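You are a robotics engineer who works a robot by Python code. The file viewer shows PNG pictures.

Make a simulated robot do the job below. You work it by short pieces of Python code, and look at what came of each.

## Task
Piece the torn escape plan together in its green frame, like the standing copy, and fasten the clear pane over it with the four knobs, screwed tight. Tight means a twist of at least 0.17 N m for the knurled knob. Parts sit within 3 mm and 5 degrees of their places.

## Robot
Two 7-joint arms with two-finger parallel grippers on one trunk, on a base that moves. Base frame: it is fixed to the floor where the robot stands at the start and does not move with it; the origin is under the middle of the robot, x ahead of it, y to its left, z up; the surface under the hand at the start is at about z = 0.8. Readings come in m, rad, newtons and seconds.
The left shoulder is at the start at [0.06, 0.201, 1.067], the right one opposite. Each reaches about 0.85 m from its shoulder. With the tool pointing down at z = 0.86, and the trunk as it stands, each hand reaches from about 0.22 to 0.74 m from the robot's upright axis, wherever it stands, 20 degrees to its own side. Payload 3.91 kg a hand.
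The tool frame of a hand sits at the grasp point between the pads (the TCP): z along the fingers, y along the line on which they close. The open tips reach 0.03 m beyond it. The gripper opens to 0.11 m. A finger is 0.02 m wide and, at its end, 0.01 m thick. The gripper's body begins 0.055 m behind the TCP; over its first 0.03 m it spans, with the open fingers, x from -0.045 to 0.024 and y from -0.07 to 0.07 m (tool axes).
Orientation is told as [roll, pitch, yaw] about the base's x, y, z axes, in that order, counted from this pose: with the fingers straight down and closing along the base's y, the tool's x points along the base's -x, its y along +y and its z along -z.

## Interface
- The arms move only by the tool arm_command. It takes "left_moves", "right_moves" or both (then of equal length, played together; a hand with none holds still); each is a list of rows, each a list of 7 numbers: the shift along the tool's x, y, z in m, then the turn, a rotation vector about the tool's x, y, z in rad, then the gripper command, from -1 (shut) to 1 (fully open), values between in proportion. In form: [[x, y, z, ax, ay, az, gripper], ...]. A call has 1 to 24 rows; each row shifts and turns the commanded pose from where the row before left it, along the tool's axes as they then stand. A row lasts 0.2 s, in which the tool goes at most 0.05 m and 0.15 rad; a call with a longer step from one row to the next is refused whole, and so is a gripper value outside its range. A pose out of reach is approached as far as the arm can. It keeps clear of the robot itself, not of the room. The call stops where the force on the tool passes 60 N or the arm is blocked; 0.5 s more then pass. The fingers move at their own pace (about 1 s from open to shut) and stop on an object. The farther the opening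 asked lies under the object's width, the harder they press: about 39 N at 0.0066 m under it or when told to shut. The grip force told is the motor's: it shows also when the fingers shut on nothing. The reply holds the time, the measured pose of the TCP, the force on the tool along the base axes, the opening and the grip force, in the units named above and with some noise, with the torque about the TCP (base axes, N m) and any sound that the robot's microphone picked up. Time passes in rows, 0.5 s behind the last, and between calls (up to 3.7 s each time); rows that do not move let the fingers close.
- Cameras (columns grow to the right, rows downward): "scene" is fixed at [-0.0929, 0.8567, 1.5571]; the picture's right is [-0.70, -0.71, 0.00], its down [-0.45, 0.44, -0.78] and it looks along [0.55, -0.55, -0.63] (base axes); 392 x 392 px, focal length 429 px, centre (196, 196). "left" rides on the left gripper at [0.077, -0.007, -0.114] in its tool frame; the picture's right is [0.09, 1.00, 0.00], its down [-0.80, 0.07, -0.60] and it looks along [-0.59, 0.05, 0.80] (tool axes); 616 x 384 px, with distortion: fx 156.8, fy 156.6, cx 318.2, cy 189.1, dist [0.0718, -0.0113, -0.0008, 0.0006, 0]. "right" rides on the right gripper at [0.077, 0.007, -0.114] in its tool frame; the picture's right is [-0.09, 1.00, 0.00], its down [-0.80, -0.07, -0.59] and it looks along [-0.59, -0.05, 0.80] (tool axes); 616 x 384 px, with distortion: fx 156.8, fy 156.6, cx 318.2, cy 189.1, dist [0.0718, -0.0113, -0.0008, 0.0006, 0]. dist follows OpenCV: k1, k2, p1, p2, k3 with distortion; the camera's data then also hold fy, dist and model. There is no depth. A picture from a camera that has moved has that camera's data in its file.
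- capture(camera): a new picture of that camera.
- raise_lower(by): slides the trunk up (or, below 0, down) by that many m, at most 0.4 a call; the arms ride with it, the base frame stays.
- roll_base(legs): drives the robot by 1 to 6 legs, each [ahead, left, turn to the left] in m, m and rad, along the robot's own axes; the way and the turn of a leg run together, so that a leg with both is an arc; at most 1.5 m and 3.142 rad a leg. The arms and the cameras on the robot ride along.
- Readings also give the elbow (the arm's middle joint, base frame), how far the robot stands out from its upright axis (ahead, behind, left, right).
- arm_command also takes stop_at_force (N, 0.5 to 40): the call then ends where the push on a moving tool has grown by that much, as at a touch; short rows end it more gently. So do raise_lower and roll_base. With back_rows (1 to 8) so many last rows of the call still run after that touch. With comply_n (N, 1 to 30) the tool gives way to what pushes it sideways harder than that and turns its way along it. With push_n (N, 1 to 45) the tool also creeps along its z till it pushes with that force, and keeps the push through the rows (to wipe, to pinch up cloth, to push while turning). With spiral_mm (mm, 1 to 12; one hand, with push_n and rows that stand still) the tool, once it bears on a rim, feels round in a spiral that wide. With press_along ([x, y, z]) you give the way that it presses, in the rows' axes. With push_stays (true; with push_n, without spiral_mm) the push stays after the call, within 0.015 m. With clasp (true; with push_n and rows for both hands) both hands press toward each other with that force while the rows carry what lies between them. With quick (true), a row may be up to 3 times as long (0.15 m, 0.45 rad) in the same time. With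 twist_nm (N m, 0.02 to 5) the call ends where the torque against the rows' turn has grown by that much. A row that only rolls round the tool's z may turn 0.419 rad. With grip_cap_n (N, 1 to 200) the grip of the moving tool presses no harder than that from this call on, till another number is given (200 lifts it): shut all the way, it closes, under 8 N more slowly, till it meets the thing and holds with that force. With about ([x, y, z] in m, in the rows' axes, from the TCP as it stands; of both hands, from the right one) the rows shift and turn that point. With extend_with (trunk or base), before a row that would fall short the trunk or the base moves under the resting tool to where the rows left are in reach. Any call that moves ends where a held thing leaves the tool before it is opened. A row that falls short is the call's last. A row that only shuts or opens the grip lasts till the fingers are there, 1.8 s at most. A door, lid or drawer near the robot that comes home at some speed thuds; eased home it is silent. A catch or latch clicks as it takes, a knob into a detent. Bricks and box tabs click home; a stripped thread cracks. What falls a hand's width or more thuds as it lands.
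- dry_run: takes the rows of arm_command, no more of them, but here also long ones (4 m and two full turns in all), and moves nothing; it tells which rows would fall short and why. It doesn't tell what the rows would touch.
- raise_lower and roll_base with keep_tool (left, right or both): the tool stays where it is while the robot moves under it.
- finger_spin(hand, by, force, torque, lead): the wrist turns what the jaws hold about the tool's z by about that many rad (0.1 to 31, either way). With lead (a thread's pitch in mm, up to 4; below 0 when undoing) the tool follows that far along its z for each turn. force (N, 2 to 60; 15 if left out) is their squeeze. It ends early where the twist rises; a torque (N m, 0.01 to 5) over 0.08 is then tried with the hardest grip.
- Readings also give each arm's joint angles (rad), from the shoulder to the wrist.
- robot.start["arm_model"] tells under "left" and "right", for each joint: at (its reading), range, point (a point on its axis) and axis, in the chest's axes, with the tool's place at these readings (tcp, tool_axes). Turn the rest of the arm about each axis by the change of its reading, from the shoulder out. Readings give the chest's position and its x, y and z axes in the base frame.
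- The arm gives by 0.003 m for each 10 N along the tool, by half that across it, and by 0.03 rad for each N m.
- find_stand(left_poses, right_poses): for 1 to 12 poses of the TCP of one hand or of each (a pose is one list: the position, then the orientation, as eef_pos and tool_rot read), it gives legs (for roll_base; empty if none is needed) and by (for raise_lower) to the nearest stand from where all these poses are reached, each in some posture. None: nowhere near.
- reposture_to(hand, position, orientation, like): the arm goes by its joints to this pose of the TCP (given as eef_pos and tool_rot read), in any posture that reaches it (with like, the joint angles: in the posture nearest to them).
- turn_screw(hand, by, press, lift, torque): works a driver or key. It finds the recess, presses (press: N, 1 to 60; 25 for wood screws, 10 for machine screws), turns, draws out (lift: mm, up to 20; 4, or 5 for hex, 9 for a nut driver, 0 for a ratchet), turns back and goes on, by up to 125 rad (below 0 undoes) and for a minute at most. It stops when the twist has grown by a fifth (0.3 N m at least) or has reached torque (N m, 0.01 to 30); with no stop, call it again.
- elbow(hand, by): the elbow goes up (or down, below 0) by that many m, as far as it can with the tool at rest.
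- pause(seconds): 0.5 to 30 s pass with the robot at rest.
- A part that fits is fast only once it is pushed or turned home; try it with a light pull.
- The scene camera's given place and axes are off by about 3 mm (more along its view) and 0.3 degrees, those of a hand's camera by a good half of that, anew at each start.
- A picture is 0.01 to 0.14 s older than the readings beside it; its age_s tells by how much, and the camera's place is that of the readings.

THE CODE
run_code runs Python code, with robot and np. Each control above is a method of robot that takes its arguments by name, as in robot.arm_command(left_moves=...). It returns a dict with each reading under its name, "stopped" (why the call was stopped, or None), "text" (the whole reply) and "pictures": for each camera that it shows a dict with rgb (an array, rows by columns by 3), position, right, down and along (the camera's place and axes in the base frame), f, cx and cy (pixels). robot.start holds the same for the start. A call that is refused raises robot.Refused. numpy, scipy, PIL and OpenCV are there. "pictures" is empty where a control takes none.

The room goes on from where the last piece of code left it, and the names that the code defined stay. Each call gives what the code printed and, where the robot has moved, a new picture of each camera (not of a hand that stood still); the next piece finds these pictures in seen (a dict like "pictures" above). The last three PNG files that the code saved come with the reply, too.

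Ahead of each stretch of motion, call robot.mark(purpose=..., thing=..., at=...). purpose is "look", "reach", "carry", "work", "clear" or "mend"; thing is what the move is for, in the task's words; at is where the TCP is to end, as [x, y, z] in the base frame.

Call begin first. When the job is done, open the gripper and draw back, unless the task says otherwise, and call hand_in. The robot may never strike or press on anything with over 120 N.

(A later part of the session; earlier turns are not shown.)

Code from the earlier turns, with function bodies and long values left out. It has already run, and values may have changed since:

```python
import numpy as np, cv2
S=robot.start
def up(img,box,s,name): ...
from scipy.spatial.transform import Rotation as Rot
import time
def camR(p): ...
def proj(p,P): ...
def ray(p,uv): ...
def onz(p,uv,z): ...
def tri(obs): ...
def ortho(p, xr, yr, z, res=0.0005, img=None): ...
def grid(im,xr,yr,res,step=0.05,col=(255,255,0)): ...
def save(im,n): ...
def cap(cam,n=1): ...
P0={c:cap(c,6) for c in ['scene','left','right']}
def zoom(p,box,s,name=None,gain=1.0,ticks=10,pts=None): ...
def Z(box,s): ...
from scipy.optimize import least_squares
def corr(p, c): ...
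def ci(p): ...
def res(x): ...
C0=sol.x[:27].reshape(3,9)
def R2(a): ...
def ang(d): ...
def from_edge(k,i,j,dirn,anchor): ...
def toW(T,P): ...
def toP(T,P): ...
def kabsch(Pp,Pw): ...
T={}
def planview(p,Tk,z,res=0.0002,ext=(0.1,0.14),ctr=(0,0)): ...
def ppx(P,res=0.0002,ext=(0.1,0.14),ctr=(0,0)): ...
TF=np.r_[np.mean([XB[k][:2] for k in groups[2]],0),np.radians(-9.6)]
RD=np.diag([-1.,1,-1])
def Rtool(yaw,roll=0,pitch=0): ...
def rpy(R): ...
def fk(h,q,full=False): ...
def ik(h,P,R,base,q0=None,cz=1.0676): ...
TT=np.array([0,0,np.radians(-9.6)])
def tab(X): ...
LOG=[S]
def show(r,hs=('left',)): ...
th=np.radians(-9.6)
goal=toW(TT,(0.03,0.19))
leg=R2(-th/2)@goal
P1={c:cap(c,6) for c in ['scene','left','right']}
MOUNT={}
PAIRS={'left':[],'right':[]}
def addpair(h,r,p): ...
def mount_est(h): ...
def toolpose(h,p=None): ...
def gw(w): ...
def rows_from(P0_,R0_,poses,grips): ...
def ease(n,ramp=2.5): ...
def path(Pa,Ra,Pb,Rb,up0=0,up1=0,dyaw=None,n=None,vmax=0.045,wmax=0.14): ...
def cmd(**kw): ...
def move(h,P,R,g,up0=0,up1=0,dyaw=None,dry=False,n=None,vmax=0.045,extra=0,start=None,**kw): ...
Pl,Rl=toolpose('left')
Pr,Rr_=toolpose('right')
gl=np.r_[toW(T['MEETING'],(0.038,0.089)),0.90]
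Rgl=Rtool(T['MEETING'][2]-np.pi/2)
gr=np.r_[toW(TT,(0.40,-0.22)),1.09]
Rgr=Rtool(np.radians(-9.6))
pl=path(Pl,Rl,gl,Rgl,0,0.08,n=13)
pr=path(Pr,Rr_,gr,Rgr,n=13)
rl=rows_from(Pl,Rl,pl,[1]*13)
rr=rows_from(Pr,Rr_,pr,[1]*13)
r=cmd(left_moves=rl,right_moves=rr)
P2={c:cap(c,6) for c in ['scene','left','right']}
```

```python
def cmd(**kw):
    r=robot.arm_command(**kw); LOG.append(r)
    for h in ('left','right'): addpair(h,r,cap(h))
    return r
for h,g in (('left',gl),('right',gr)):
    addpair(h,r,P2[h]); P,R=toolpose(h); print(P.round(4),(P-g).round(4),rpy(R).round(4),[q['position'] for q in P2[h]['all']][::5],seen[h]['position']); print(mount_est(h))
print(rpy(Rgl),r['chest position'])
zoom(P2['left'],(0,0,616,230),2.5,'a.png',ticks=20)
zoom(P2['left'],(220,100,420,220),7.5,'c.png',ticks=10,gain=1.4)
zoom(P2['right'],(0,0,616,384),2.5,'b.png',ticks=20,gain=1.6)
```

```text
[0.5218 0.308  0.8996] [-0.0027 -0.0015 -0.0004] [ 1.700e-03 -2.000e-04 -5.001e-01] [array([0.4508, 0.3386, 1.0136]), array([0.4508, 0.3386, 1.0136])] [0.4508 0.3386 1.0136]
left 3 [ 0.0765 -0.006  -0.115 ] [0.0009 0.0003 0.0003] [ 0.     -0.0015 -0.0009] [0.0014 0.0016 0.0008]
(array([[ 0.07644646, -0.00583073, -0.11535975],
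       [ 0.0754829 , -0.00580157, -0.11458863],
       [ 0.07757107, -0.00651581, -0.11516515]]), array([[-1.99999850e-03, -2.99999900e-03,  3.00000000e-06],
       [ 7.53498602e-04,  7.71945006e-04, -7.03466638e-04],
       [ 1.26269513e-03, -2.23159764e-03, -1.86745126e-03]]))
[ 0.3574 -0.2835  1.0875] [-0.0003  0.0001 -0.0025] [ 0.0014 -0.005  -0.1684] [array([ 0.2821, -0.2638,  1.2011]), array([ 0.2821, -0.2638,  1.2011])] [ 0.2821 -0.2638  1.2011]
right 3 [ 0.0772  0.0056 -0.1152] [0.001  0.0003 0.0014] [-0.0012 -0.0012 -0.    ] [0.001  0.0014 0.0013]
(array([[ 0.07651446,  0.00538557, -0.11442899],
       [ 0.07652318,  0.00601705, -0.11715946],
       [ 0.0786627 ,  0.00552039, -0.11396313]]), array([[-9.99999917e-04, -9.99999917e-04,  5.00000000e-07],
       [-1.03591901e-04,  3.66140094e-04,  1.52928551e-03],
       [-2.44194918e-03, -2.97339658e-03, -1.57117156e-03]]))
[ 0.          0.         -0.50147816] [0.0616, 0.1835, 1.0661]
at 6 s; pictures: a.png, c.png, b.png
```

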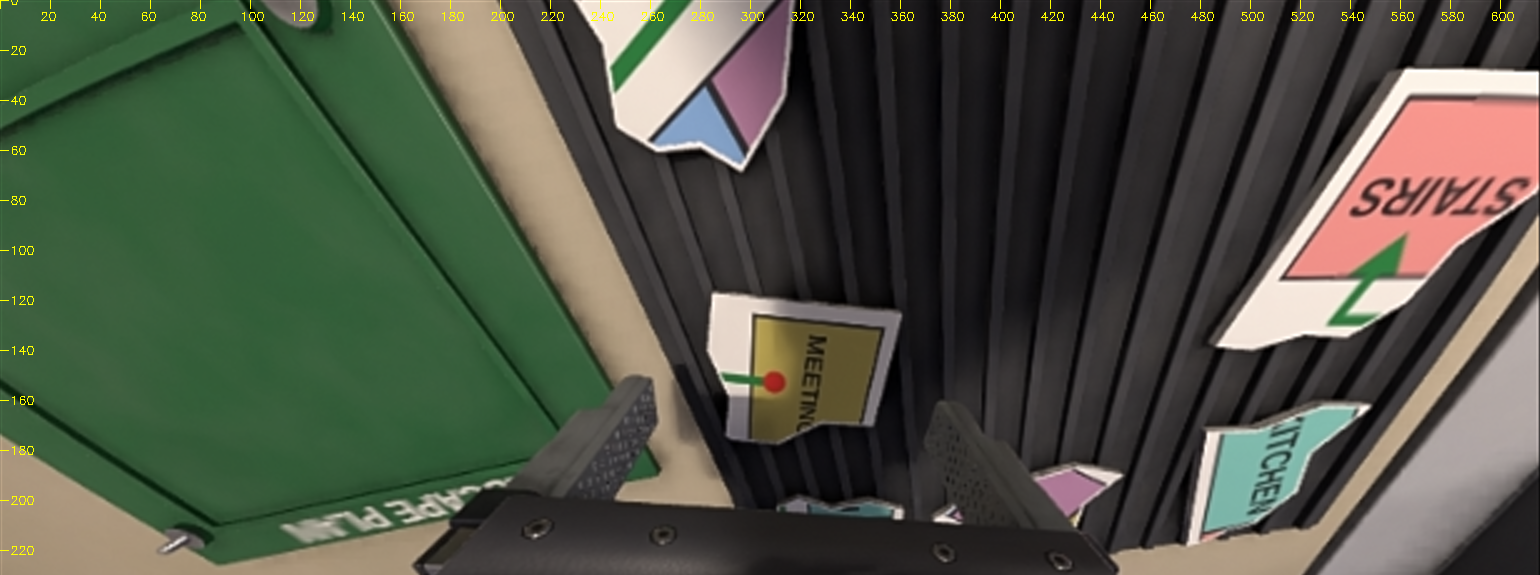

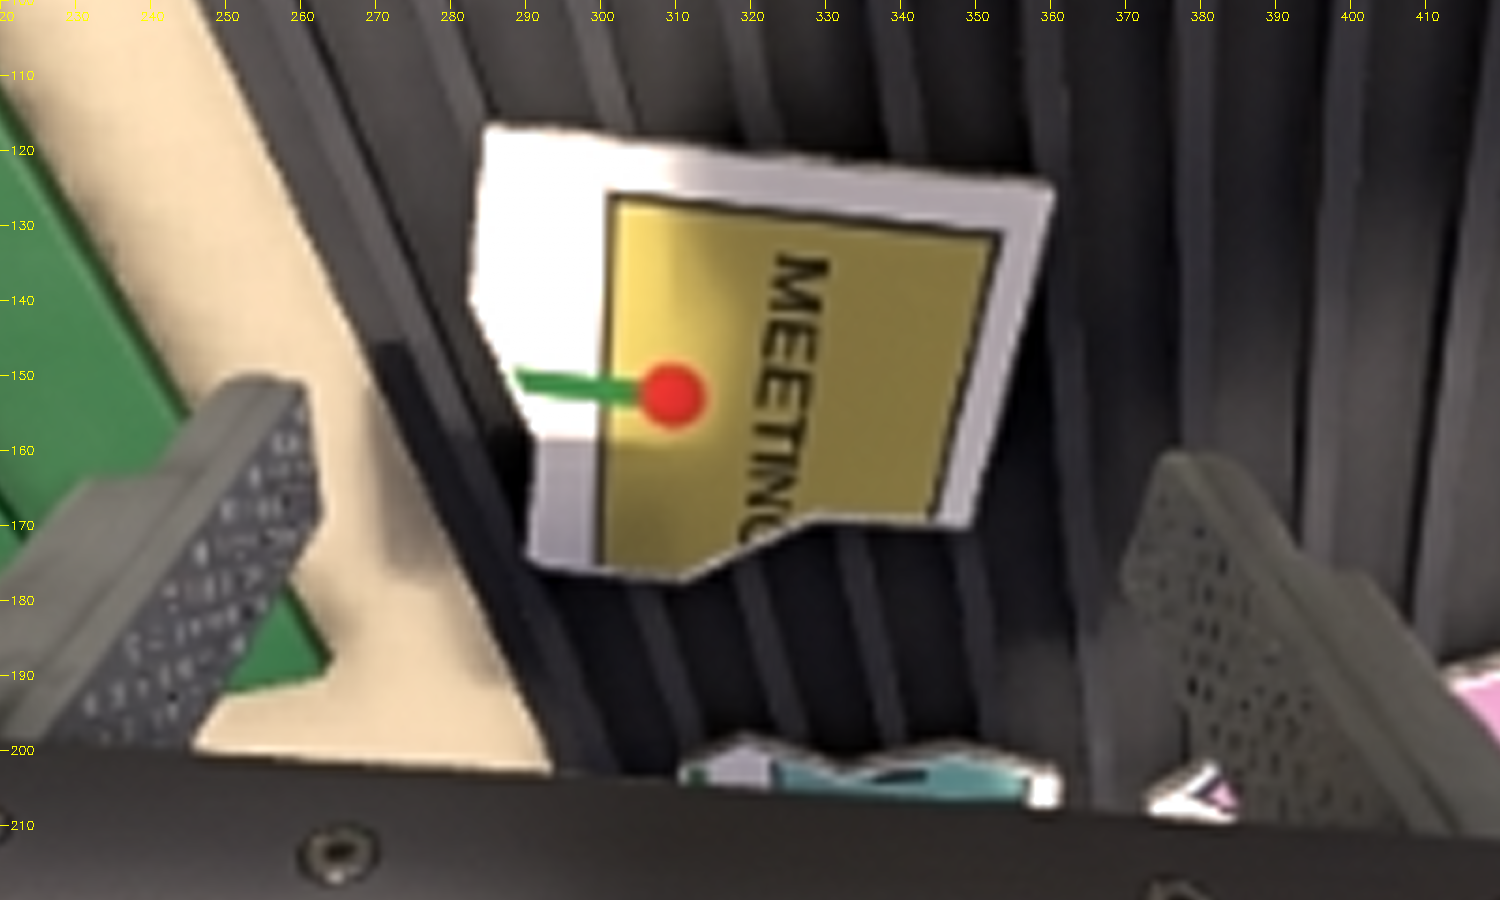

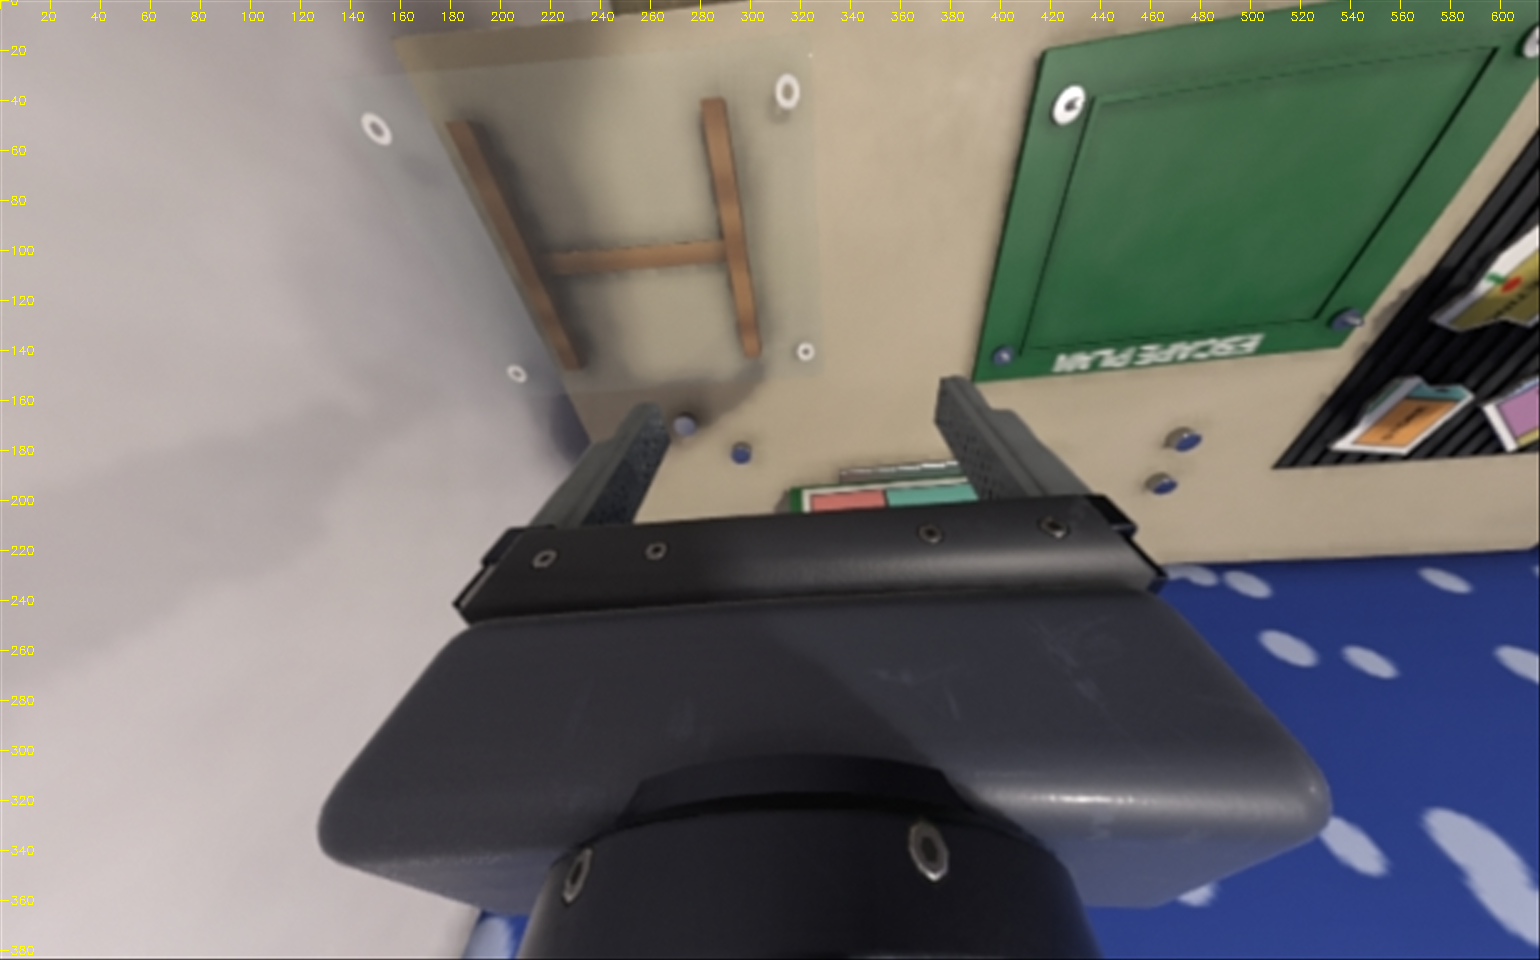

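```python
from scipy import ndimage as ndi
CAL={'scene':C0[0].copy(),'left':C0[1].copy(),'right':C0[2].copy()}
IM=[]
def addim(cam,p,tag='',w=0.11):
    q={k:v for k,v in p.items() if k!='all'}; q['cam']=cam; q['tag']=tag; q['w']=w; IM.append(q); return len(IM)-1
for i,PP in enumerate([P0,P1,P2]):
    for c in ['scene','left','right']: addim(c,PP[c],'P%d'%i)
def cc(i): return corr(IM[i],CAL[IM[i]['cam']])
def handmask(i):
    p=IM[i]; m=np.zeros(p['rgb'].shape[:2],np.uint8)
    if p['cam']=='scene': return m>0
    if 'mask' in p: return p['mask']
    P,R=toolpose(p['cam'],p); c=cc(i)
    def box(xr,yr,zr):
        B=np.array([[x,y,z] for x in xr for y in yr for z in zr]); uv=proj(c,P+B@R.T)
        cv2.fillConvexPoly(m,cv2.convexHull(uv.round().astype(np.int32)),1)
    for s in (1,-1):
        h=p['w']/2; box((-0.011,0.011),(s*h,s*(h+0.009)),(-0.06,0.031)); box((-0.011,0.011),(s*h,s*(h+0.017)),(-0.06,0.005))
    m=cv2.dilate(m,np.ones((3,3),np.uint8))
    poly=[(165,228),(190,192),(445,208),(462,243),(528,330),(500,383),(120,383),(98,325)] if p['cam']=='left' else [(178,240),(195,209),(450,193),(470,228),(535,320),(500,383),(150,383),(122,330)]
    cv2.fillPoly(m,[np.array(poly,np.int32)],1); p['mask']=m>0; return p['mask']
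def pxsize(c,X):
    J=np.array([proj(c,X+d)-proj(c,X) for d in ([0.001,0,0],[0,0.001,0])]); return 1/np.sqrt(abs(np.linalg.det(J))+1e-12)
def match(ir,it,X,rad=0.012,Xr=None,rot=0.0,search=2.5):
    ct,cr=cc(it),cc(ir); Xr=X if Xr is None else Xr
    uv=proj(ct,X); H,Wd=ct['rgb'].shape[:2]
    if not(4<uv[0]<Wd-5 and 4<uv[1]<H-5): return None
    ps=pxsize(ct,X); n=int(np.ceil(rad*1000/ps*1.6))+4; u0,v0=int(round(uv[0])),int(round(uv[1]))
    ss=3; g=np.arange(-(n+4)*ss,(n+4)*ss+1)/ss; U,V=np.meshgrid(u0+g,v0+g)
    Q=onz(ct,np.c_[U.ravel(),V.ravel()],X[2])-X; D=np.linalg.norm(Q,axis=1).reshape(U.shape); Q[:,:2]=Q[:,:2]@R2(rot).T
    m=proj(cr,Q+Xr).reshape(U.shape+(2,)).astype(np.float32)
    ref=cv2.remap(cr['rgb'],m[...,0],m[...,1],cv2.INTER_CUBIC,borderMode=cv2.BORDER_REPLICATE); bad=cv2.remap(handmask(ir).astype(np.float32),m[...,0],m[...,1],cv2.INTER_LINEAR,borderValue=1)>0.1
    sg=0.85 if ct['cam']=='right' else 0.5; sr=(0.85 if cr['cam']=='right' else 0.5)*pxsize(cr,Xr)/ps
    ref=cv2.GaussianBlur(ref,(0,0),ss*np.sqrt(max(sg**2-sr**2,0.01)))
    a=np.arange(-n,n+1); du,dv=np.meshgrid(a,a); iu=(du+n+4)*ss; iv=(dv+n+4)*ss
    ok=(D[iv,iu]<rad)&(u0+du>=0)&(u0+du<Wd)&(v0+dv>=0)&(v0+dv<H); n0=(D[iv,iu]<rad).sum(); ok&=~bad[iv,iu]
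    ok[ok]&=~handmask(it)[(v0+dv)[ok],(u0+du)[ok]]
    if ok.sum()<0.8*n0 or ok.sum()<25: return None
    tg=np.log(ct['rgb'][(v0+dv)[ok],(u0+du)[ok]]+60); iu,iv=iu[ok],iv[ok]; x,y=du[ok]/n,dv[ok]/n; ref=np.log(np.maximum(ref,0)+60); N=len(x)
    Bm=np.c_[np.kron(np.eye(3),np.ones((N,1))),np.tile(np.c_[x,y,x*x,x*y,y*y],(3,1))]; Qb=np.linalg.qr(Bm)[0]
    def nz(v): v=v-Qb@(Qb.T@v); return v/(np.linalg.norm(v)+1e-9)
    t=nz(tg.T.ravel())
    def f(s): return nz(np.concatenate([ndi.map_coordinates(ref[...,k],[iv-s[1]*ss,iu-s[0]*ss],order=1,mode='nearest',output=float) for k in range(3)]))-t
    gs=[(a_,b_) for a_ in np.arange(-search,search+.1,1.25) for b_ in np.arange(-search,search+.1,1.25)]
    s=np.array(min(gs,key=lambda s:(f(s)**2).sum()))
    for _ in range(12):
        J=np.c_[f(s+[.1,0])-f(s-[.1,0]),f(s+[0,.1])-f(s-[0,.1])]/0.2; s=s-np.clip(np.linalg.lstsq(J,f(s),rcond=None)[0],-.5,.5)
    return uv+s,1-0.5*(f(s)**2).sum()
ZP=0.8145; ZF=0.807
fpx=[(915,630),(765,640),(902,716),(868,615),(200,835),(280,875),(122,885),(182,740),(275,485),(295,432),(300,555),(362,510),(303,636),(240,530),(850,900),(893,988),(310,200),(310,270),(650,285),(600,235),(915,290),(965,372),(840,328),(738,290)]
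FE=[dict(X=np.array([0.78-v*0.0004,0.66-u*0.0004,ZP]),g='P',rad=0.011) for u,v in fpx]
FE+=[dict(X=np.r_[toW(TF,(0.103,y)),ZF],g='F',rad=0.012) for y in (0.082,0.045,0.015,-0.018,-0.05,-0.083)]
FE+=[dict(X=np.r_[toW(TF,(sx*0.1175,sy*0.165)),ZF-0.001],g='E',rad=0.011) for sx in (1,-1) for sy in (1,-1)]
def visible(i,X,rad):
    c=cc(i); a=np.linspace(0,6.28,12); uv=proj(c,X+rad*np.c_[np.cos(a),np.sin(a),0*a]).round().astype(int); H,Wd=c['rgb'].shape[:2]
    return (uv>=0).all() and (uv[:,0]<Wd).all() and (uv[:,1]<H).all() and not handmask(i)[uv[:,1],uv[:,0]].any()
def observe(f,ims,thr=0.88):
    vs=[i for i in ims if visible(i,f['X'],f['rad']*0.8)]; f['obs']={}
    hv=[i for i in vs if IM[i]['cam']!='scene']
    if not hv: return
    ir=min(hv,key=lambda i:pxsize(cc(i),f['X'])*(1.6 if IM[i]['cam']=='right' else 1)); f['ref']=ir; f['obs'][ir]=(proj(cc(ir),f['X']),1)
    for i in vs:
        if i!=ir:
            m=match(ir,i,f['X'],f['rad'])
            if m is not None and m[1]>thr: f['obs'][i]=m
t=time.time()
for f in FE: observe(f,[1,2,3,4,5,7,8,0])
print(time.time()-t)
def BA(verbose=True):
    fs=[f for f in FE if len(f.get('obs',{}))>=2]; gs=sorted({f['g'] for f in fs}); cn=['scene','left','right']
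    by={}
    for j,f in enumerate(fs):
        for i,(uv,q) in f['obs'].items(): by.setdefault(i,[]).append((j,uv,0.4 if f['g']=='E' else (0.25 if IM[i]['cam']=='scene' else 0.15)))
    by={i:(np.array([o[0] for o in v]),np.array([o[1] for o in v]),np.array([o[2] for o in v])[:,None]) for i,v in by.items()}
    gi=np.array([gs.index(f['g']) for f in fs]); ng=len(gs)
    def un(x): return x[:27].reshape(3,9),np.c_[x[27+ng:].reshape(-1,2),x[27:27+ng][gi]]
    def res(x,parts=False):
        C,X=un(x); r={i:(proj(corr(IM[i],C[cn.index(IM[i]['cam'])]),X[j])-uv) for i,(j,uv,s) in by.items()}
        if parts: return r
        pr=[C[i]/np.r_[[0.005*s]*3,[0.003*s]*3,0.5,0.5,0.003] for i,s in enumerate([1,.6,.6])]
        return np.concatenate([(r[i]/by[i][2]).ravel() for i in r]+pr)
    x0=np.r_[np.concatenate([CAL[c] for c in cn]),[np.mean([f['X'][2] for f in fs if f['g']==g]) for g in gs],np.concatenate([f['X'][:2] for f in fs])]
    s=least_squares(res,x0,x_scale='jac',loss='soft_l1',f_scale=1.5,max_nfev=40); C,X=un(s.x); sd=np.sqrt(np.diag(np.linalg.pinv(s.jac.T@s.jac)))
    for i,c in enumerate(cn): CAL[c]=C[i].copy(); print(c,(C[i]*[1e3,1e3,1e3,1e3,1e3,1e3,1,1,1e3]).round(2),'sd',(sd[9*i:9*i+9]*[1e3,1e3,1e3,1e3,1e3,1e3,1,1,1e3]).round(2))
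    print({g:(round(s.x[27+k],4),round(sd[27+k],4)) for k,g in enumerate(gs)})
    for j,f in enumerate(fs): f['X']=X[j]
    if verbose:
        for i,r in sorted(res(s.x,True).items()): print(i,IM[i]['cam'],IM[i]['tag'],len(r),'mean',r.mean(0).round(2),'rms',r.std(0).round(2))
    return dict(zip(gs,s.x[27:27+ng]))
np.set_printoptions(suppress=True,linewidth=200)
ZG=BA()
```

```text
1.3708240985870361
scene [-4.71  1.31 -0.64 -1.9   0.43 -1.24 -0.02 -0.03 -0.19] sd [1.92 1.68 1.   1.64 1.85 2.24 0.48 0.49 2.2 ]
left [ 1.25 -3.71  0.26  3.38  0.94  0.14  0.18 -0.09 -3.68] sd [1.09 0.66 0.44 0.87 1.04 1.31 0.23 0.19 1.47]
right [  3.2    2.58   3.04   0.87   1.13   3.54  -0.46  -0.54 -11.53] sd [2.24 0.99 0.59 1.1  1.2  2.08 0.35 0.4  4.19]
{'E': (np.float64(0.8095), np.float64(0.0016)), 'F': (np.float64(0.8123), np.float64(0.0015)), 'P': (np.float64(0.8166), np.float64(0.0015))}
0 scene P0 21 mean [-0.01 -0.  ] rms [0.08 0.1 ]
1 left P0 23 mean [-0.01  0.11] rms [0.25 0.12]
2 right P0 23 mean [ 0.15 -0.05] rms [0.29 0.14]
3 scene P1 19 mean [-0. -0.] rms [0.08 0.1 ]
4 left P1 24 mean [-0.06 -0.09] rms [0.13 0.13]
5 right P1 24 mean [-0.04  0.03] rms [0.22 0.11]
7 left P2 18 mean [ 0.07 -0.05] rms [0.2  0.14]
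8 right P2 7 mean [-0.24  0.07] rms [0.33 0.15]
at 6 s; pictures: none, as the robot has not moved
```

```python
def shift_world(q,d,about=None):
    q=dict(q); Rw=Rot.from_rotvec(d[:3]).as_matrix(); R=camR(q)@Rw.T; q['right'],q['down'],q['along']=R
    about=q['position'] if about is None else about
    q['position']=about+Rw@(q['position']-about)+d[3:6]; return q
def cc(i):
    q=corr(IM[i],CAL[IM[i]['cam']]); return shift_world(q,IM[i]['d']) if 'd' in IM[i] else q
def BA(verbose=True,sp=0.0005,sr=0.001,store=True,extra=None,fprior=0.001):
    fs=[f for f in FE if len(f.get('obs',{}))>=2]; gs=sorted({f['g'] for f in fs}); cn=['scene','left','right']
    by={}
    for j,f in enumerate(fs):
        for i,(uv,q) in f['obs'].items(): by.setdefault(i,[]).append((j,uv,0.4 if f['g']=='E' else (0.2 if IM[i]['cam']=='scene' else 0.1)))
    by={i:(np.array([o[0] for o in v]),np.array([o[1] for o in v]),np.array([o[2] for o in v])[:,None]) for i,v in by.items()}
    hi=sorted(i for i in by if IM[i]['cam']!='scene'); nh=6*len(hi)
    gi=np.array([gs.index(f['g']) for f in fs]); ng=len(gs)
    def un(x): return x[:27].reshape(3,9),np.c_[x[27+ng+nh:].reshape(-1,2),x[27:27+ng][gi]],x[27+ng:27+ng+nh].reshape(-1,6)
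    def res(x,parts=False):
        C,X,Dd=un(x); r={}
        for i,(j,uv,s) in by.items():
            q=corr(IM[i],C[cn.index(IM[i]['cam'])])
            if i in hi: q=shift_world(q,Dd[hi.index(i)])
            r[i]=proj(q,X[j])-uv
        if parts: return r
        pr=[C[i]/np.r_[[0.005*s]*3,[0.003*s]*3,0.5,0.5,fprior] for i,s in enumerate([1,.6,.6])]+[(Dd/np.r_[[sr]*3,[sp]*3]).ravel()]
        if extra: pr.append(extra(C))
        return np.concatenate([(r[i]/by[i][2]).ravel() for i in r]+pr)
    x0=np.r_[np.concatenate([CAL[c] for c in cn]),[np.mean([f['X'][2] for f in fs if f['g']==g]) for g in gs],np.concatenate([IM[i].get('d',np.zeros(6)) for i in hi]),np.concatenate([f['X'][:2] for f in fs])]
    s=least_squares(res,x0,x_scale='jac',loss='soft_l1',f_scale=2,max_nfev=25); C,X,Dd=un(s.x); sd=np.sqrt(np.diag(np.linalg.pinv(s.jac.T@s.jac)))
    sc_=[1e3,1e3,1e3,1e3,1e3,1e3,1,1,1e3]; print('cost',round(s.cost,1))
    for i,c in enumerate(cn): print(c,(C[i]*sc_).round(2),'sd',(sd[9*i:9*i+9]*sc_).round(2))
    print({g:(round(float(s.x[27+k]),4),round(float(sd[27+k]),4)) for k,g in enumerate(gs)})
    if store:
        for i,c in enumerate(cn): CAL[c]=C[i].copy()
        for j,f in enumerate(fs): f['X']=X[j]
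        for k,i in enumerate(hi): IM[i]['d']=Dd[k]
    if verbose:
        for i,r in sorted(res(s.x,True).items()): print(i,IM[i]['cam'],IM[i]['tag'],len(r),'mean',r.mean(0).round(2),'med',np.median(abs(r),0).round(2),(Dd[hi.index(i)]*1000).round(2) if i in hi else '')
    return dict(zip(gs,s.x[27:27+ng]))
BA(sp=0.0001,sr=0.0002,store=False)
ZG=BA(sp=0.001,sr=0.002)
def tips(i,c):
    p=IM[i];P,R=toolpose(p['cam'],p); h=p['w']/2
    return proj(c,P+np.array([[x,s*y,z] for s in(1,-1) for x in(-.01,.01) for y,z in((h,0.03),(h+0.008,0.03),(h,0.0),(h,-0.02))])@R.T)
a=zoom(IM[7],(210,140,430,215),7,pts=tips(7,cc(7)),gain=1.6); b=zoom(IM[7],(210,140,430,215),7,pts=tips(7,corr(IM[7],np.zeros(9))),gain=1.6); save(np.vstack([a,b]),'a.png')
a=zoom(IM[8],(210,140,430,215),7,pts=tips(8,cc(8)),gain=2); b=zoom(IM[8],(210,140,430,215),7,pts=tips(8,corr(IM[8],np.zeros(9))),gain=2); save(np.vstack([a,b]),'b.png')
```

```text
cost 97.6
scene [-4.69  1.57  0.36 -1.34  1.57  0.57 -0.14  0.05  0.4 ] sd [1.73 1.56 0.87 1.44 1.61 1.54 0.49 0.48 0.97]
left [ 0.74 -3.    1.15  2.1  -0.12 -0.07  0.04  0.2  -1.65] sd [0.95 0.63 0.58 0.74 0.97 1.1  0.17 0.18 1.04]
right [-1.85  1.6   3.51  2.06 -1.13 -1.16 -0.14  0.08 -0.78] sd [1.19 0.73 0.62 0.93 1.08 1.15 0.27 0.26 1.05]
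{'E': (0.8085, 0.0014), 'F': (0.8113, 0.0013), 'P': (0.8164, 0.0013)}
0 scene P0 21 mean [-0.01  0.  ] med [0.06 0.06] 
1 left P0 23 mean [-0.02  0.01] med [0.04 0.06] [-0.1  -0.29  0.62  0.08  0.09  0.25]
2 right P0 23 mean [ 0.01 -0.01] med [0.1  0.06] [ 0.86  0.15  0.19 -0.14  0.13  0.2 ]
3 scene P1 19 mean [ 0.   -0.01] med [0.06 0.05] 
4 left P1 24 mean [-0.03 -0.02] med [0.05 0.05] [-0.11  0.2  -0.46 -0.1  -0.33 -0.1 ]
5 right P1 24 mean [0.02 0.01] med [0.07 0.05] [-0.12 -0.08  0.03  0.03 -0.05 -0.08]
7 left P2 18 mean [ 0.03 -0.02] med [0.03 0.05] [ 0.28 -0.04 -0.05  0.04  0.11 -0.07]
8 right P2 7 mean [0.01 0.03] med [0.05 0.05] [-0.33 -0.01 -0.24  0.06 -0.07 -0.07]
cost 48.9
scene [-3.95 -0.08 -0.29  0.73  1.16  1.73 -0.07  0.    0.41] sd [1.82 1.97 1.4  1.87 1.84 2.32 0.48 0.48 0.99]
left [ 0.09 -1.87 -0.27  0.83  0.25  0.12  0.06  0.07 -0.22] sd [1.57 1.55 1.67 1.29 1.26 1.33 0.22 0.28 0.96]
right [-2.15  1.79  2.05  0.82  0.03 -0.78 -0.03 -0.02 -0.26] sd [1.66 1.56 1.73 1.41 1.37 1.37 0.31 0.31 0.97]
{'E': (0.8083, 0.0017), 'F': (0.8111, 0.0016), 'P': (0.8163, 0.0016)}
0 scene P0 21 mean [-0.01  0.01] med [0.06 0.05] 
1 left P0 23 mean [-0.02 -0.02] med [0.03 0.04] [-1.11 -0.71  0.84 -0.51  0.11  0.33]
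2 right P0 23 mean [ 0. -0.] med [0.07 0.04] [-0.46  0.28 -0.31 -0.62  0.7   1.33]
3 scene P1 19 mean [-0.   -0.01] med [0.05 0.04] 
4 left P1 24 mean [-0.01 -0.01] med [0.06 0.04] [-0.08  0.91 -0.73 -0.09 -0.43 -0.12]
5 right P1 24 mean [0.01 0.01] med [0.04 0.06] [ 1.06 -1.01  0.46 -0.05 -0.01 -0.82]
7 left P2 18 mean [ 0.02 -0.01] med [0.02 0.05] [ 0.42 -0.44 -0.49  0.84  0.23 -0.18]
8 right P2 7 mean [0.02 0.02] med [0.02 0.05] [ 0.25 -0.53 -0.39  0.47 -0.48 -0.15]
at 6 s; pictures: a.png, b.png
```

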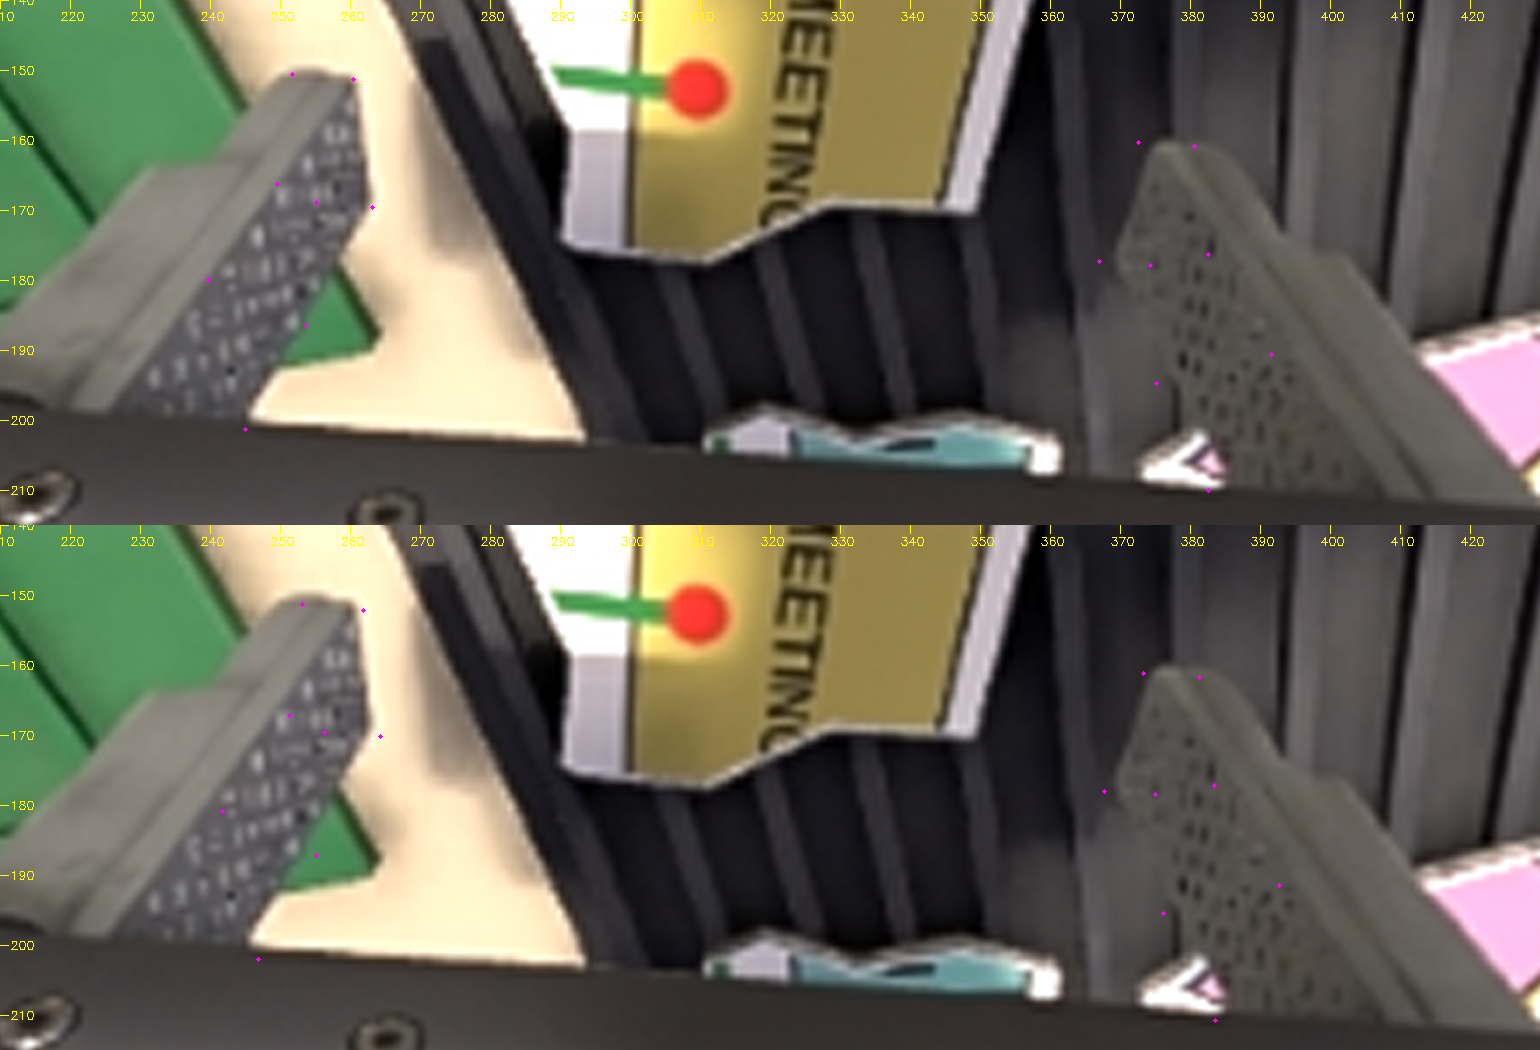

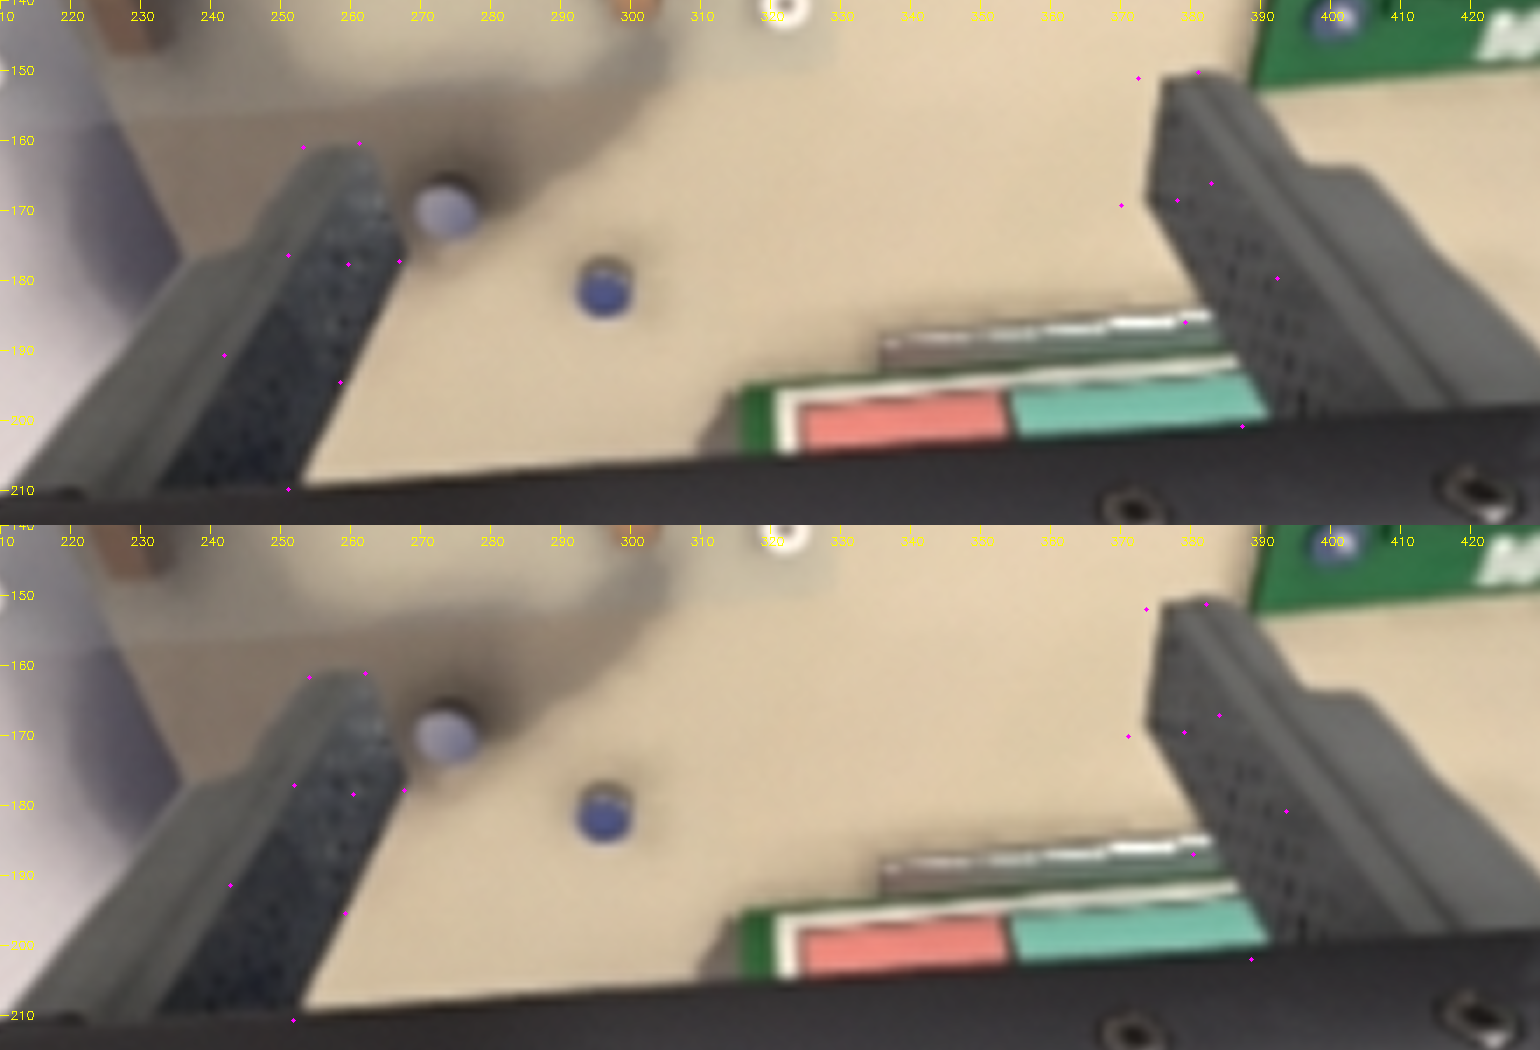

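```python
ZG=BA(sp=0.0004,sr=0.0008,verbose=False); ZP=ZG['P']
def pv(c,Tk,z,ctr,ext=(0.06,0.07),res=0.0001,gain=1.3,polys=(),step=0.01,name=None):
    im=planview(c,Tk,z,res,ext,ctr)*gain
    im=grid(im,(ctr[0]-ext[0],ctr[0]+ext[0]),(ctr[1]-ext[1],ctr[1]+ext[1]),res,step) if step else np.ascontiguousarray(np.clip(im,0,255).astype(np.uint8))
    for j,P in enumerate(polys):
        col=(255,0,0)
        if isinstance(P,tuple): P,col=P
        cv2.polylines(im,[(ppx(P,res,ext,ctr)*16).round().astype(np.int32)],True,col,1,cv2.LINE_AA,4)
    if name: save(im,name)
    return im
def feet(c,yaw,w,t=0.008): return [toW(np.r_[c,yaw],np.array([[-.01,s*w/2],[.01,s*w/2],[.01,s*(w/2+t)],[-.01,s*(w/2+t)]])) for s in(1,-1)]
pv(cc(7),T['MEETING'],ZP,(0.038,0.08),(0.07,0.06),0.000125,polys=feet((0.038,0.089),-np.pi/2,0.105),name='a.png')
pv(cc(7),T['STAIRS'],ZP,(-0.04,-0.085),(0.06,0.06),0.000125,gain=1,name='b.png')
pv(cc(8),T['STORE'],ZP,(-0.04,0.075),(0.06,0.06),0.000125,gain=1.6,name='c.png')
print(toP(T['STAIRS'],cc(7)['position'][:2]),cc(7)['position'][2]-ZP,toP(T['STORE'],cc(8)['position'][:2]),cc(8)['position'][2]-ZP)
```

```text
cost 58.1
scene [-4.22  0.59 -0.22 -0.28  1.58  1.48 -0.09  0.03  0.46] sd [1.77 1.78 1.19 1.68 1.72 1.92 0.48 0.48 0.99]
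left [ 0.43 -2.27  0.06  1.64  0.11 -0.08  0.07  0.19 -0.55] sd [1.21 1.08 1.21 1.1  1.1  1.21 0.19 0.25 0.97]
right [-2.11  1.91  2.57  1.8  -0.39 -1.03 -0.09  0.07 -0.37] sd [1.37 1.09 1.23 1.19 1.23 1.23 0.3  0.29 0.98]
{'E': (0.8085, 0.0015), 'F': (0.8113, 0.0014), 'P': (0.8164, 0.0014)}
[-0.06332175 -0.32330027] 0.1971228049191487 [ 0.59910624 -0.08639392] 0.3851580238347285
at 6 s; pictures: a.png, b.png, c.png
```

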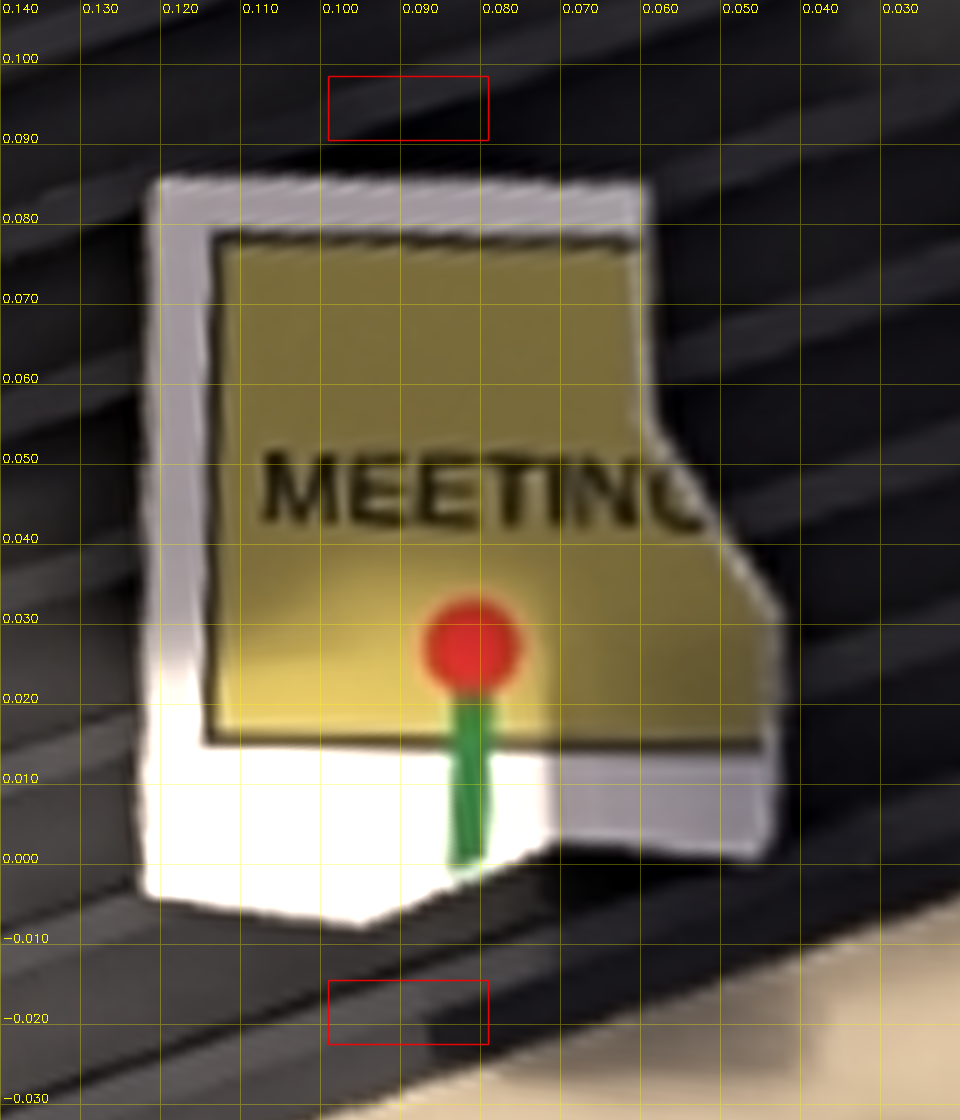

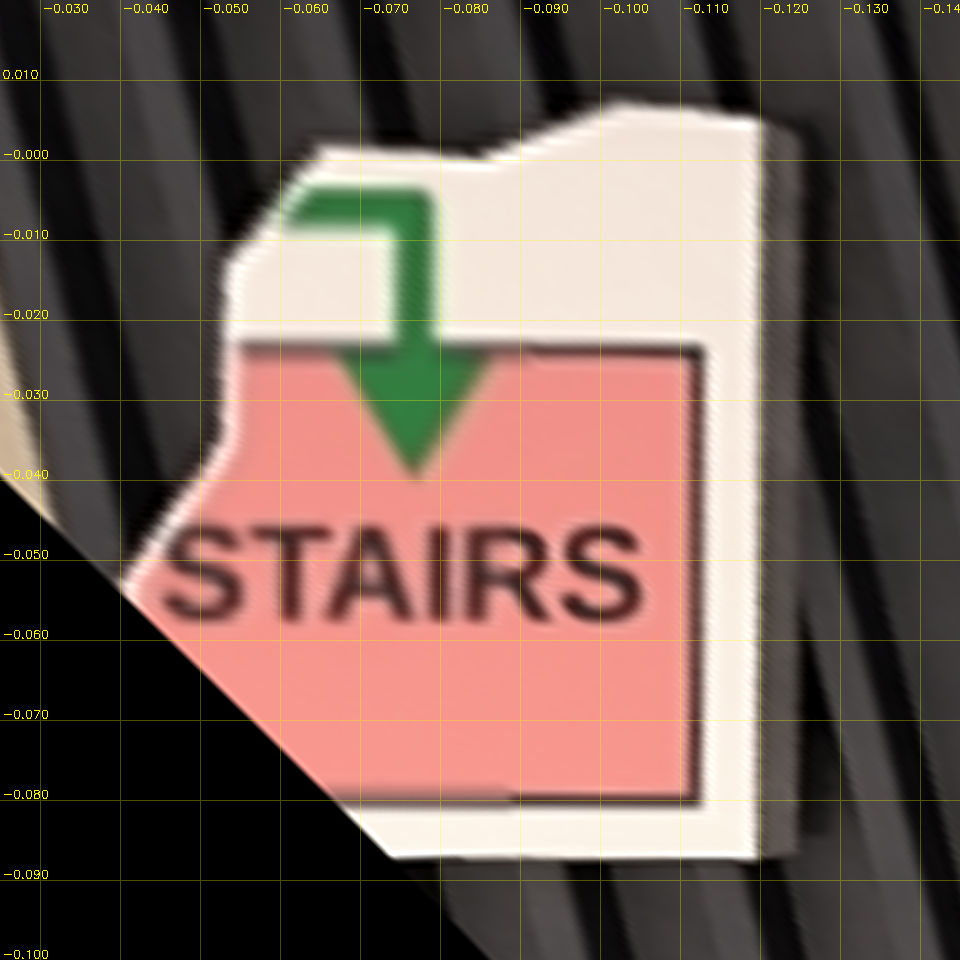

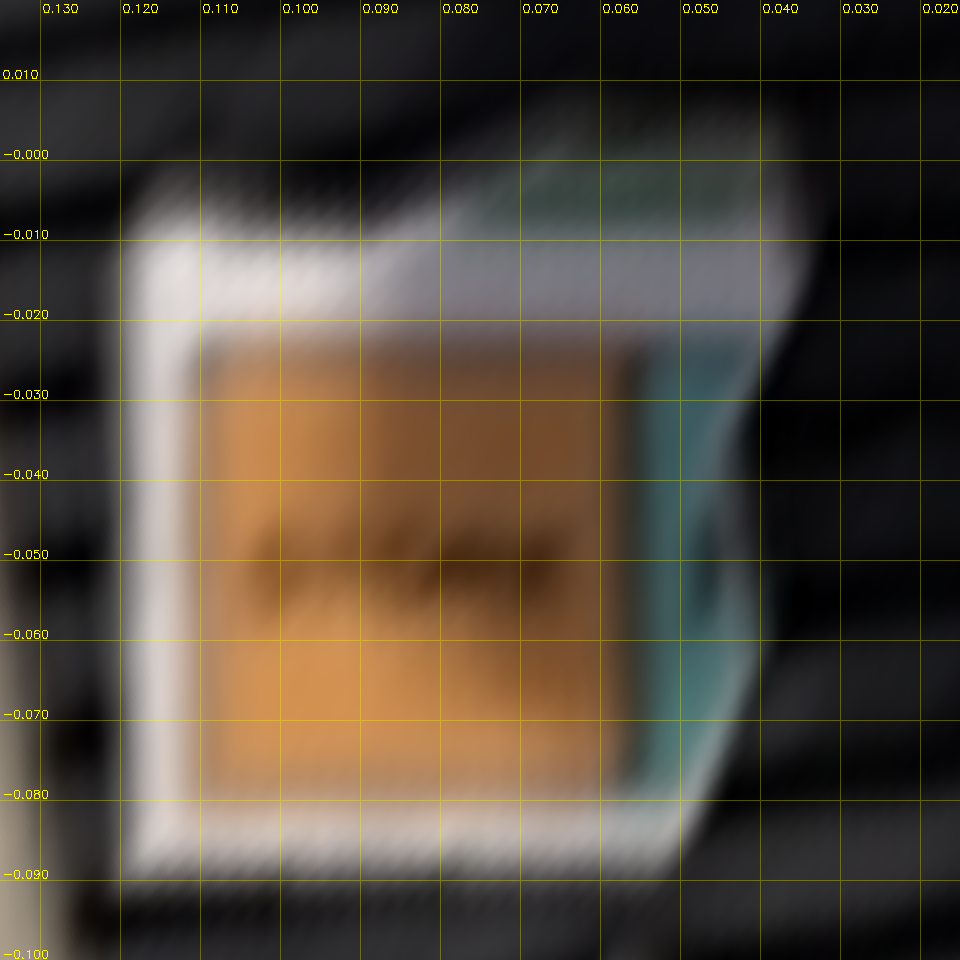

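```python
def area(P): return 0.5*np.sum(P[:,0]*np.roll(P[:,1],-1)-P[:,1]*np.roll(P[:,0],-1))
def centroid(P):
    c=P[:,0]*np.roll(P[:,1],-1)-P[:,1]*np.roll(P[:,0],-1); return ((P+np.roll(P,-1,0))*c[:,None]).sum(0)/(3*c.sum())
def edge_pts(i,Tk,z,P,rng=0.0025,margin=0.0025,step=0.001,minc=25):
    c=cc(i); g=c['rgb'].mean(2); hm=handmask(i); out=[]; sgn=np.sign(area(P)); ts=np.arange(-rng,rng+1e-9,0.0001)
    if 'spl' not in IM[i]: IM[i]['spl']=ndi.spline_filter(g.astype(float))
    for e in range(len(P)):
        a,b=P[e],P[(e+1)%len(P)]; Ln=np.linalg.norm(b-a); d=(b-a)/Ln; n=sgn*np.array([d[1],-d[0]])
        for s in np.arange(margin,Ln-margin+1e-9,step):
            Q=a+d*s+ts[:,None]*n; uv=proj(c,np.c_[toW(Tk,Q),np.full(len(ts),z)])
            if uv.min()<1 or uv[:,0].max()>g.shape[1]-2 or uv[:,1].max()>g.shape[0]-2: continue
            if hm[uv[:,1].round().astype(int),uv[:,0].round().astype(int)].any(): continue
            v=ndi.map_coordinates(IM[i]['spl'],[uv[:,1],uv[:,0]],order=3,prefilter=False); gr=-np.gradient(ndi.gaussian_filter1d(v,2,mode='nearest')); k=np.argmax(gr)
            if k<3 or k>len(ts)-4 or gr[k]*10*pxsize(c,np.r_[toW(Tk,Q[k]),z])<minc: continue
            lo=k;hi=k
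            while lo>0 and gr[lo-1]>0.5*gr[k]: lo-=1
            while hi<len(ts)-1 and gr[hi+1]>0.5*gr[k]: hi+=1
            w=gr[lo:hi+1]-0.5*gr[k]; t=(ts[lo:hi+1]*w).sum()/w.sum(); q=a+d*s+t*n
            out.append((e,q,proj(c,np.r_[toW(Tk,q),z]),t))
    return out
def lines(P):
    d=np.roll(P,-1,0)-P; n=np.sign(area(P))*np.c_[d[:,1],-d[:,0]]/np.linalg.norm(d,axis=1)[:,None]; return n,(n*P).sum(1)
def fit_poly(ims,Tk,z,P,rng=0.003):
    P=np.array(P,float)
    for it in range(3):
        o=sum([edge_pts(i,Tk,z,P,rng if it==0 else 0.0018) for i in np.atleast_1d(ims)],[]); n,c=lines(P); cnt=[]
        for e in range(len(P)):
            Q=np.array([q for ee,q,_,_ in o if ee==e]); cnt.append(len(Q))
            if len(Q)<4: continue
            for _ in range(3):
                m=Q.mean(0); nn=np.linalg.svd(Q-m)[2][1]; nn*=np.sign(nn@n[e]); rr_=(Q-m)@nn; Q=Q[abs(rr_)<=max(0.0002,2*rr_.std())]
            n[e]=nn;c[e]=nn@m
        P=np.array([np.linalg.solve([n[e-1],n[e]],[c[e-1],c[e]]) for e in range(len(P))])
    return P,cnt
def fit_pose(i,Tk,z,P,rng=0.003,freez=False,skip=(),verbose=True):
    Tk=np.array(Tk,float); c=cc(i); n,d=lines(P)
    for it in range(3):
        o=[a for a in edge_pts(i,Tk,z,P,rng if it==0 else min(rng,0.0013)) if a[0] not in skip]; e=np.array([a[0] for a in o]); uv=np.array([a[2] for a in o]); dr=ray(c,uv)
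        def f(x):
            zz=x[3] if freez else z; X=c['position']+dr*((zz-c['position'][2])/dr[:,2])[:,None]
            return ((toP(x[:3],X[:,:2])*n[e]).sum(1)-d[e])*1000
        s=least_squares(f,np.r_[Tk,z] if freez else Tk,loss='soft_l1',f_scale=0.2,x_scale='jac'); Tk=s.x[:3]
        if freez: z=s.x[3]
    if verbose: print('fit n',len(o),'med',np.median(abs(s.fun)).round(2),'z',round(z,4),{int(k):round(float(np.median(s.fun[e==k])),2) for k in np.unique(e)})
    return Tk,z
PL={}
P_,cnt=fit_poly(7,T['MEETING'],ZP,np.array([(86,121.5),(85.3,58.7),(54.5,58.2),(31.5,42.2),(0.5,43.6),(2.8,70.5),(-8,95),(-4,122.3)])/1000); print((P_*1000).round(1),cnt)
def rebase(k,P,i,j,dirn,anchor):
    Wk=toW(T[k],P); th=ang(Wk[j]-Wk[i])-ang(dirn); T[k]=np.r_[Wk[i]-R2(th)@np.array(anchor),(th+np.pi)%(2*np.pi)-np.pi]; PL[k]=toP(T[k],Wk); print(k,(PL[k]*1000).round(1).tolist(),'cen',(centroid(PL[k])*1000).round(1),np.degrees(T[k][2]))
rebase('MEETING',P_,0,7,(-1,0),(0.085,0.12))
P_,cnt=fit_poly(7,T['STAIRS'],ZP,np.array([(-87.3,-119.8),(-86.8,-50),(-53.5,-39.7),(-35,-52.7),(-12.5,-52.8),(2,-64.7),(0.5,-85.3),(7.3,-102),(5,-120.3)])/1000); print(cnt)
rebase('STAIRS',P_,0,8,(1,0),(-0.085,-0.12))
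pv(cc(7),T['MEETING'],ZP,(0.038,0.08),(0.07,0.06),0.000125,polys=[PL['MEETING']]+feet((0.038,0.087),-np.pi/2,0.105),name='a.png',gain=1)
pv(cc(7),TF,ZG['F'],(0,0),(0.13,0.175),0.00025,gain=2,step=0.02,name='b.png'); print(toP(TF,cc(7)['position'][:2]))
```

```text
[[ 86.1 121.5]
 [ 85.2  59. ]
 [ 55.8  58.4]
 [ 30.8  41.7]
 [  0.4  43.5]
 [  2.9  69.6]
 [ -7.6  94.7]
 [ -3.8 122.2]] [58, 25, 26, 26, 22, 23, 23, 85]
MEETING [[85.0, 120.0], [84.6, 57.5], [55.2, 56.7], [30.4, 39.8], [-0.0, 41.3], [2.3, 67.5], [-8.5, 92.5], [-4.9, 120.0]] cen [38.4 84.7] 60.81572027113985
[41, 0, 17, 17, 15, 16, 14, 13, 88]
STAIRS [[-85.0, -120.0], [-85.2, -50.7], [-51.3, -39.9], [-33.4, -52.8], [-11.4, -53.2], [3.8, -65.2], [2.4, -85.3], [9.4, -102.2], [7.6, -120.0]] cen [-41.5 -85.1] -24.748849736798306
[-0.01085953  0.28790831]
at 6 s; pictures: a.png, b.png
```

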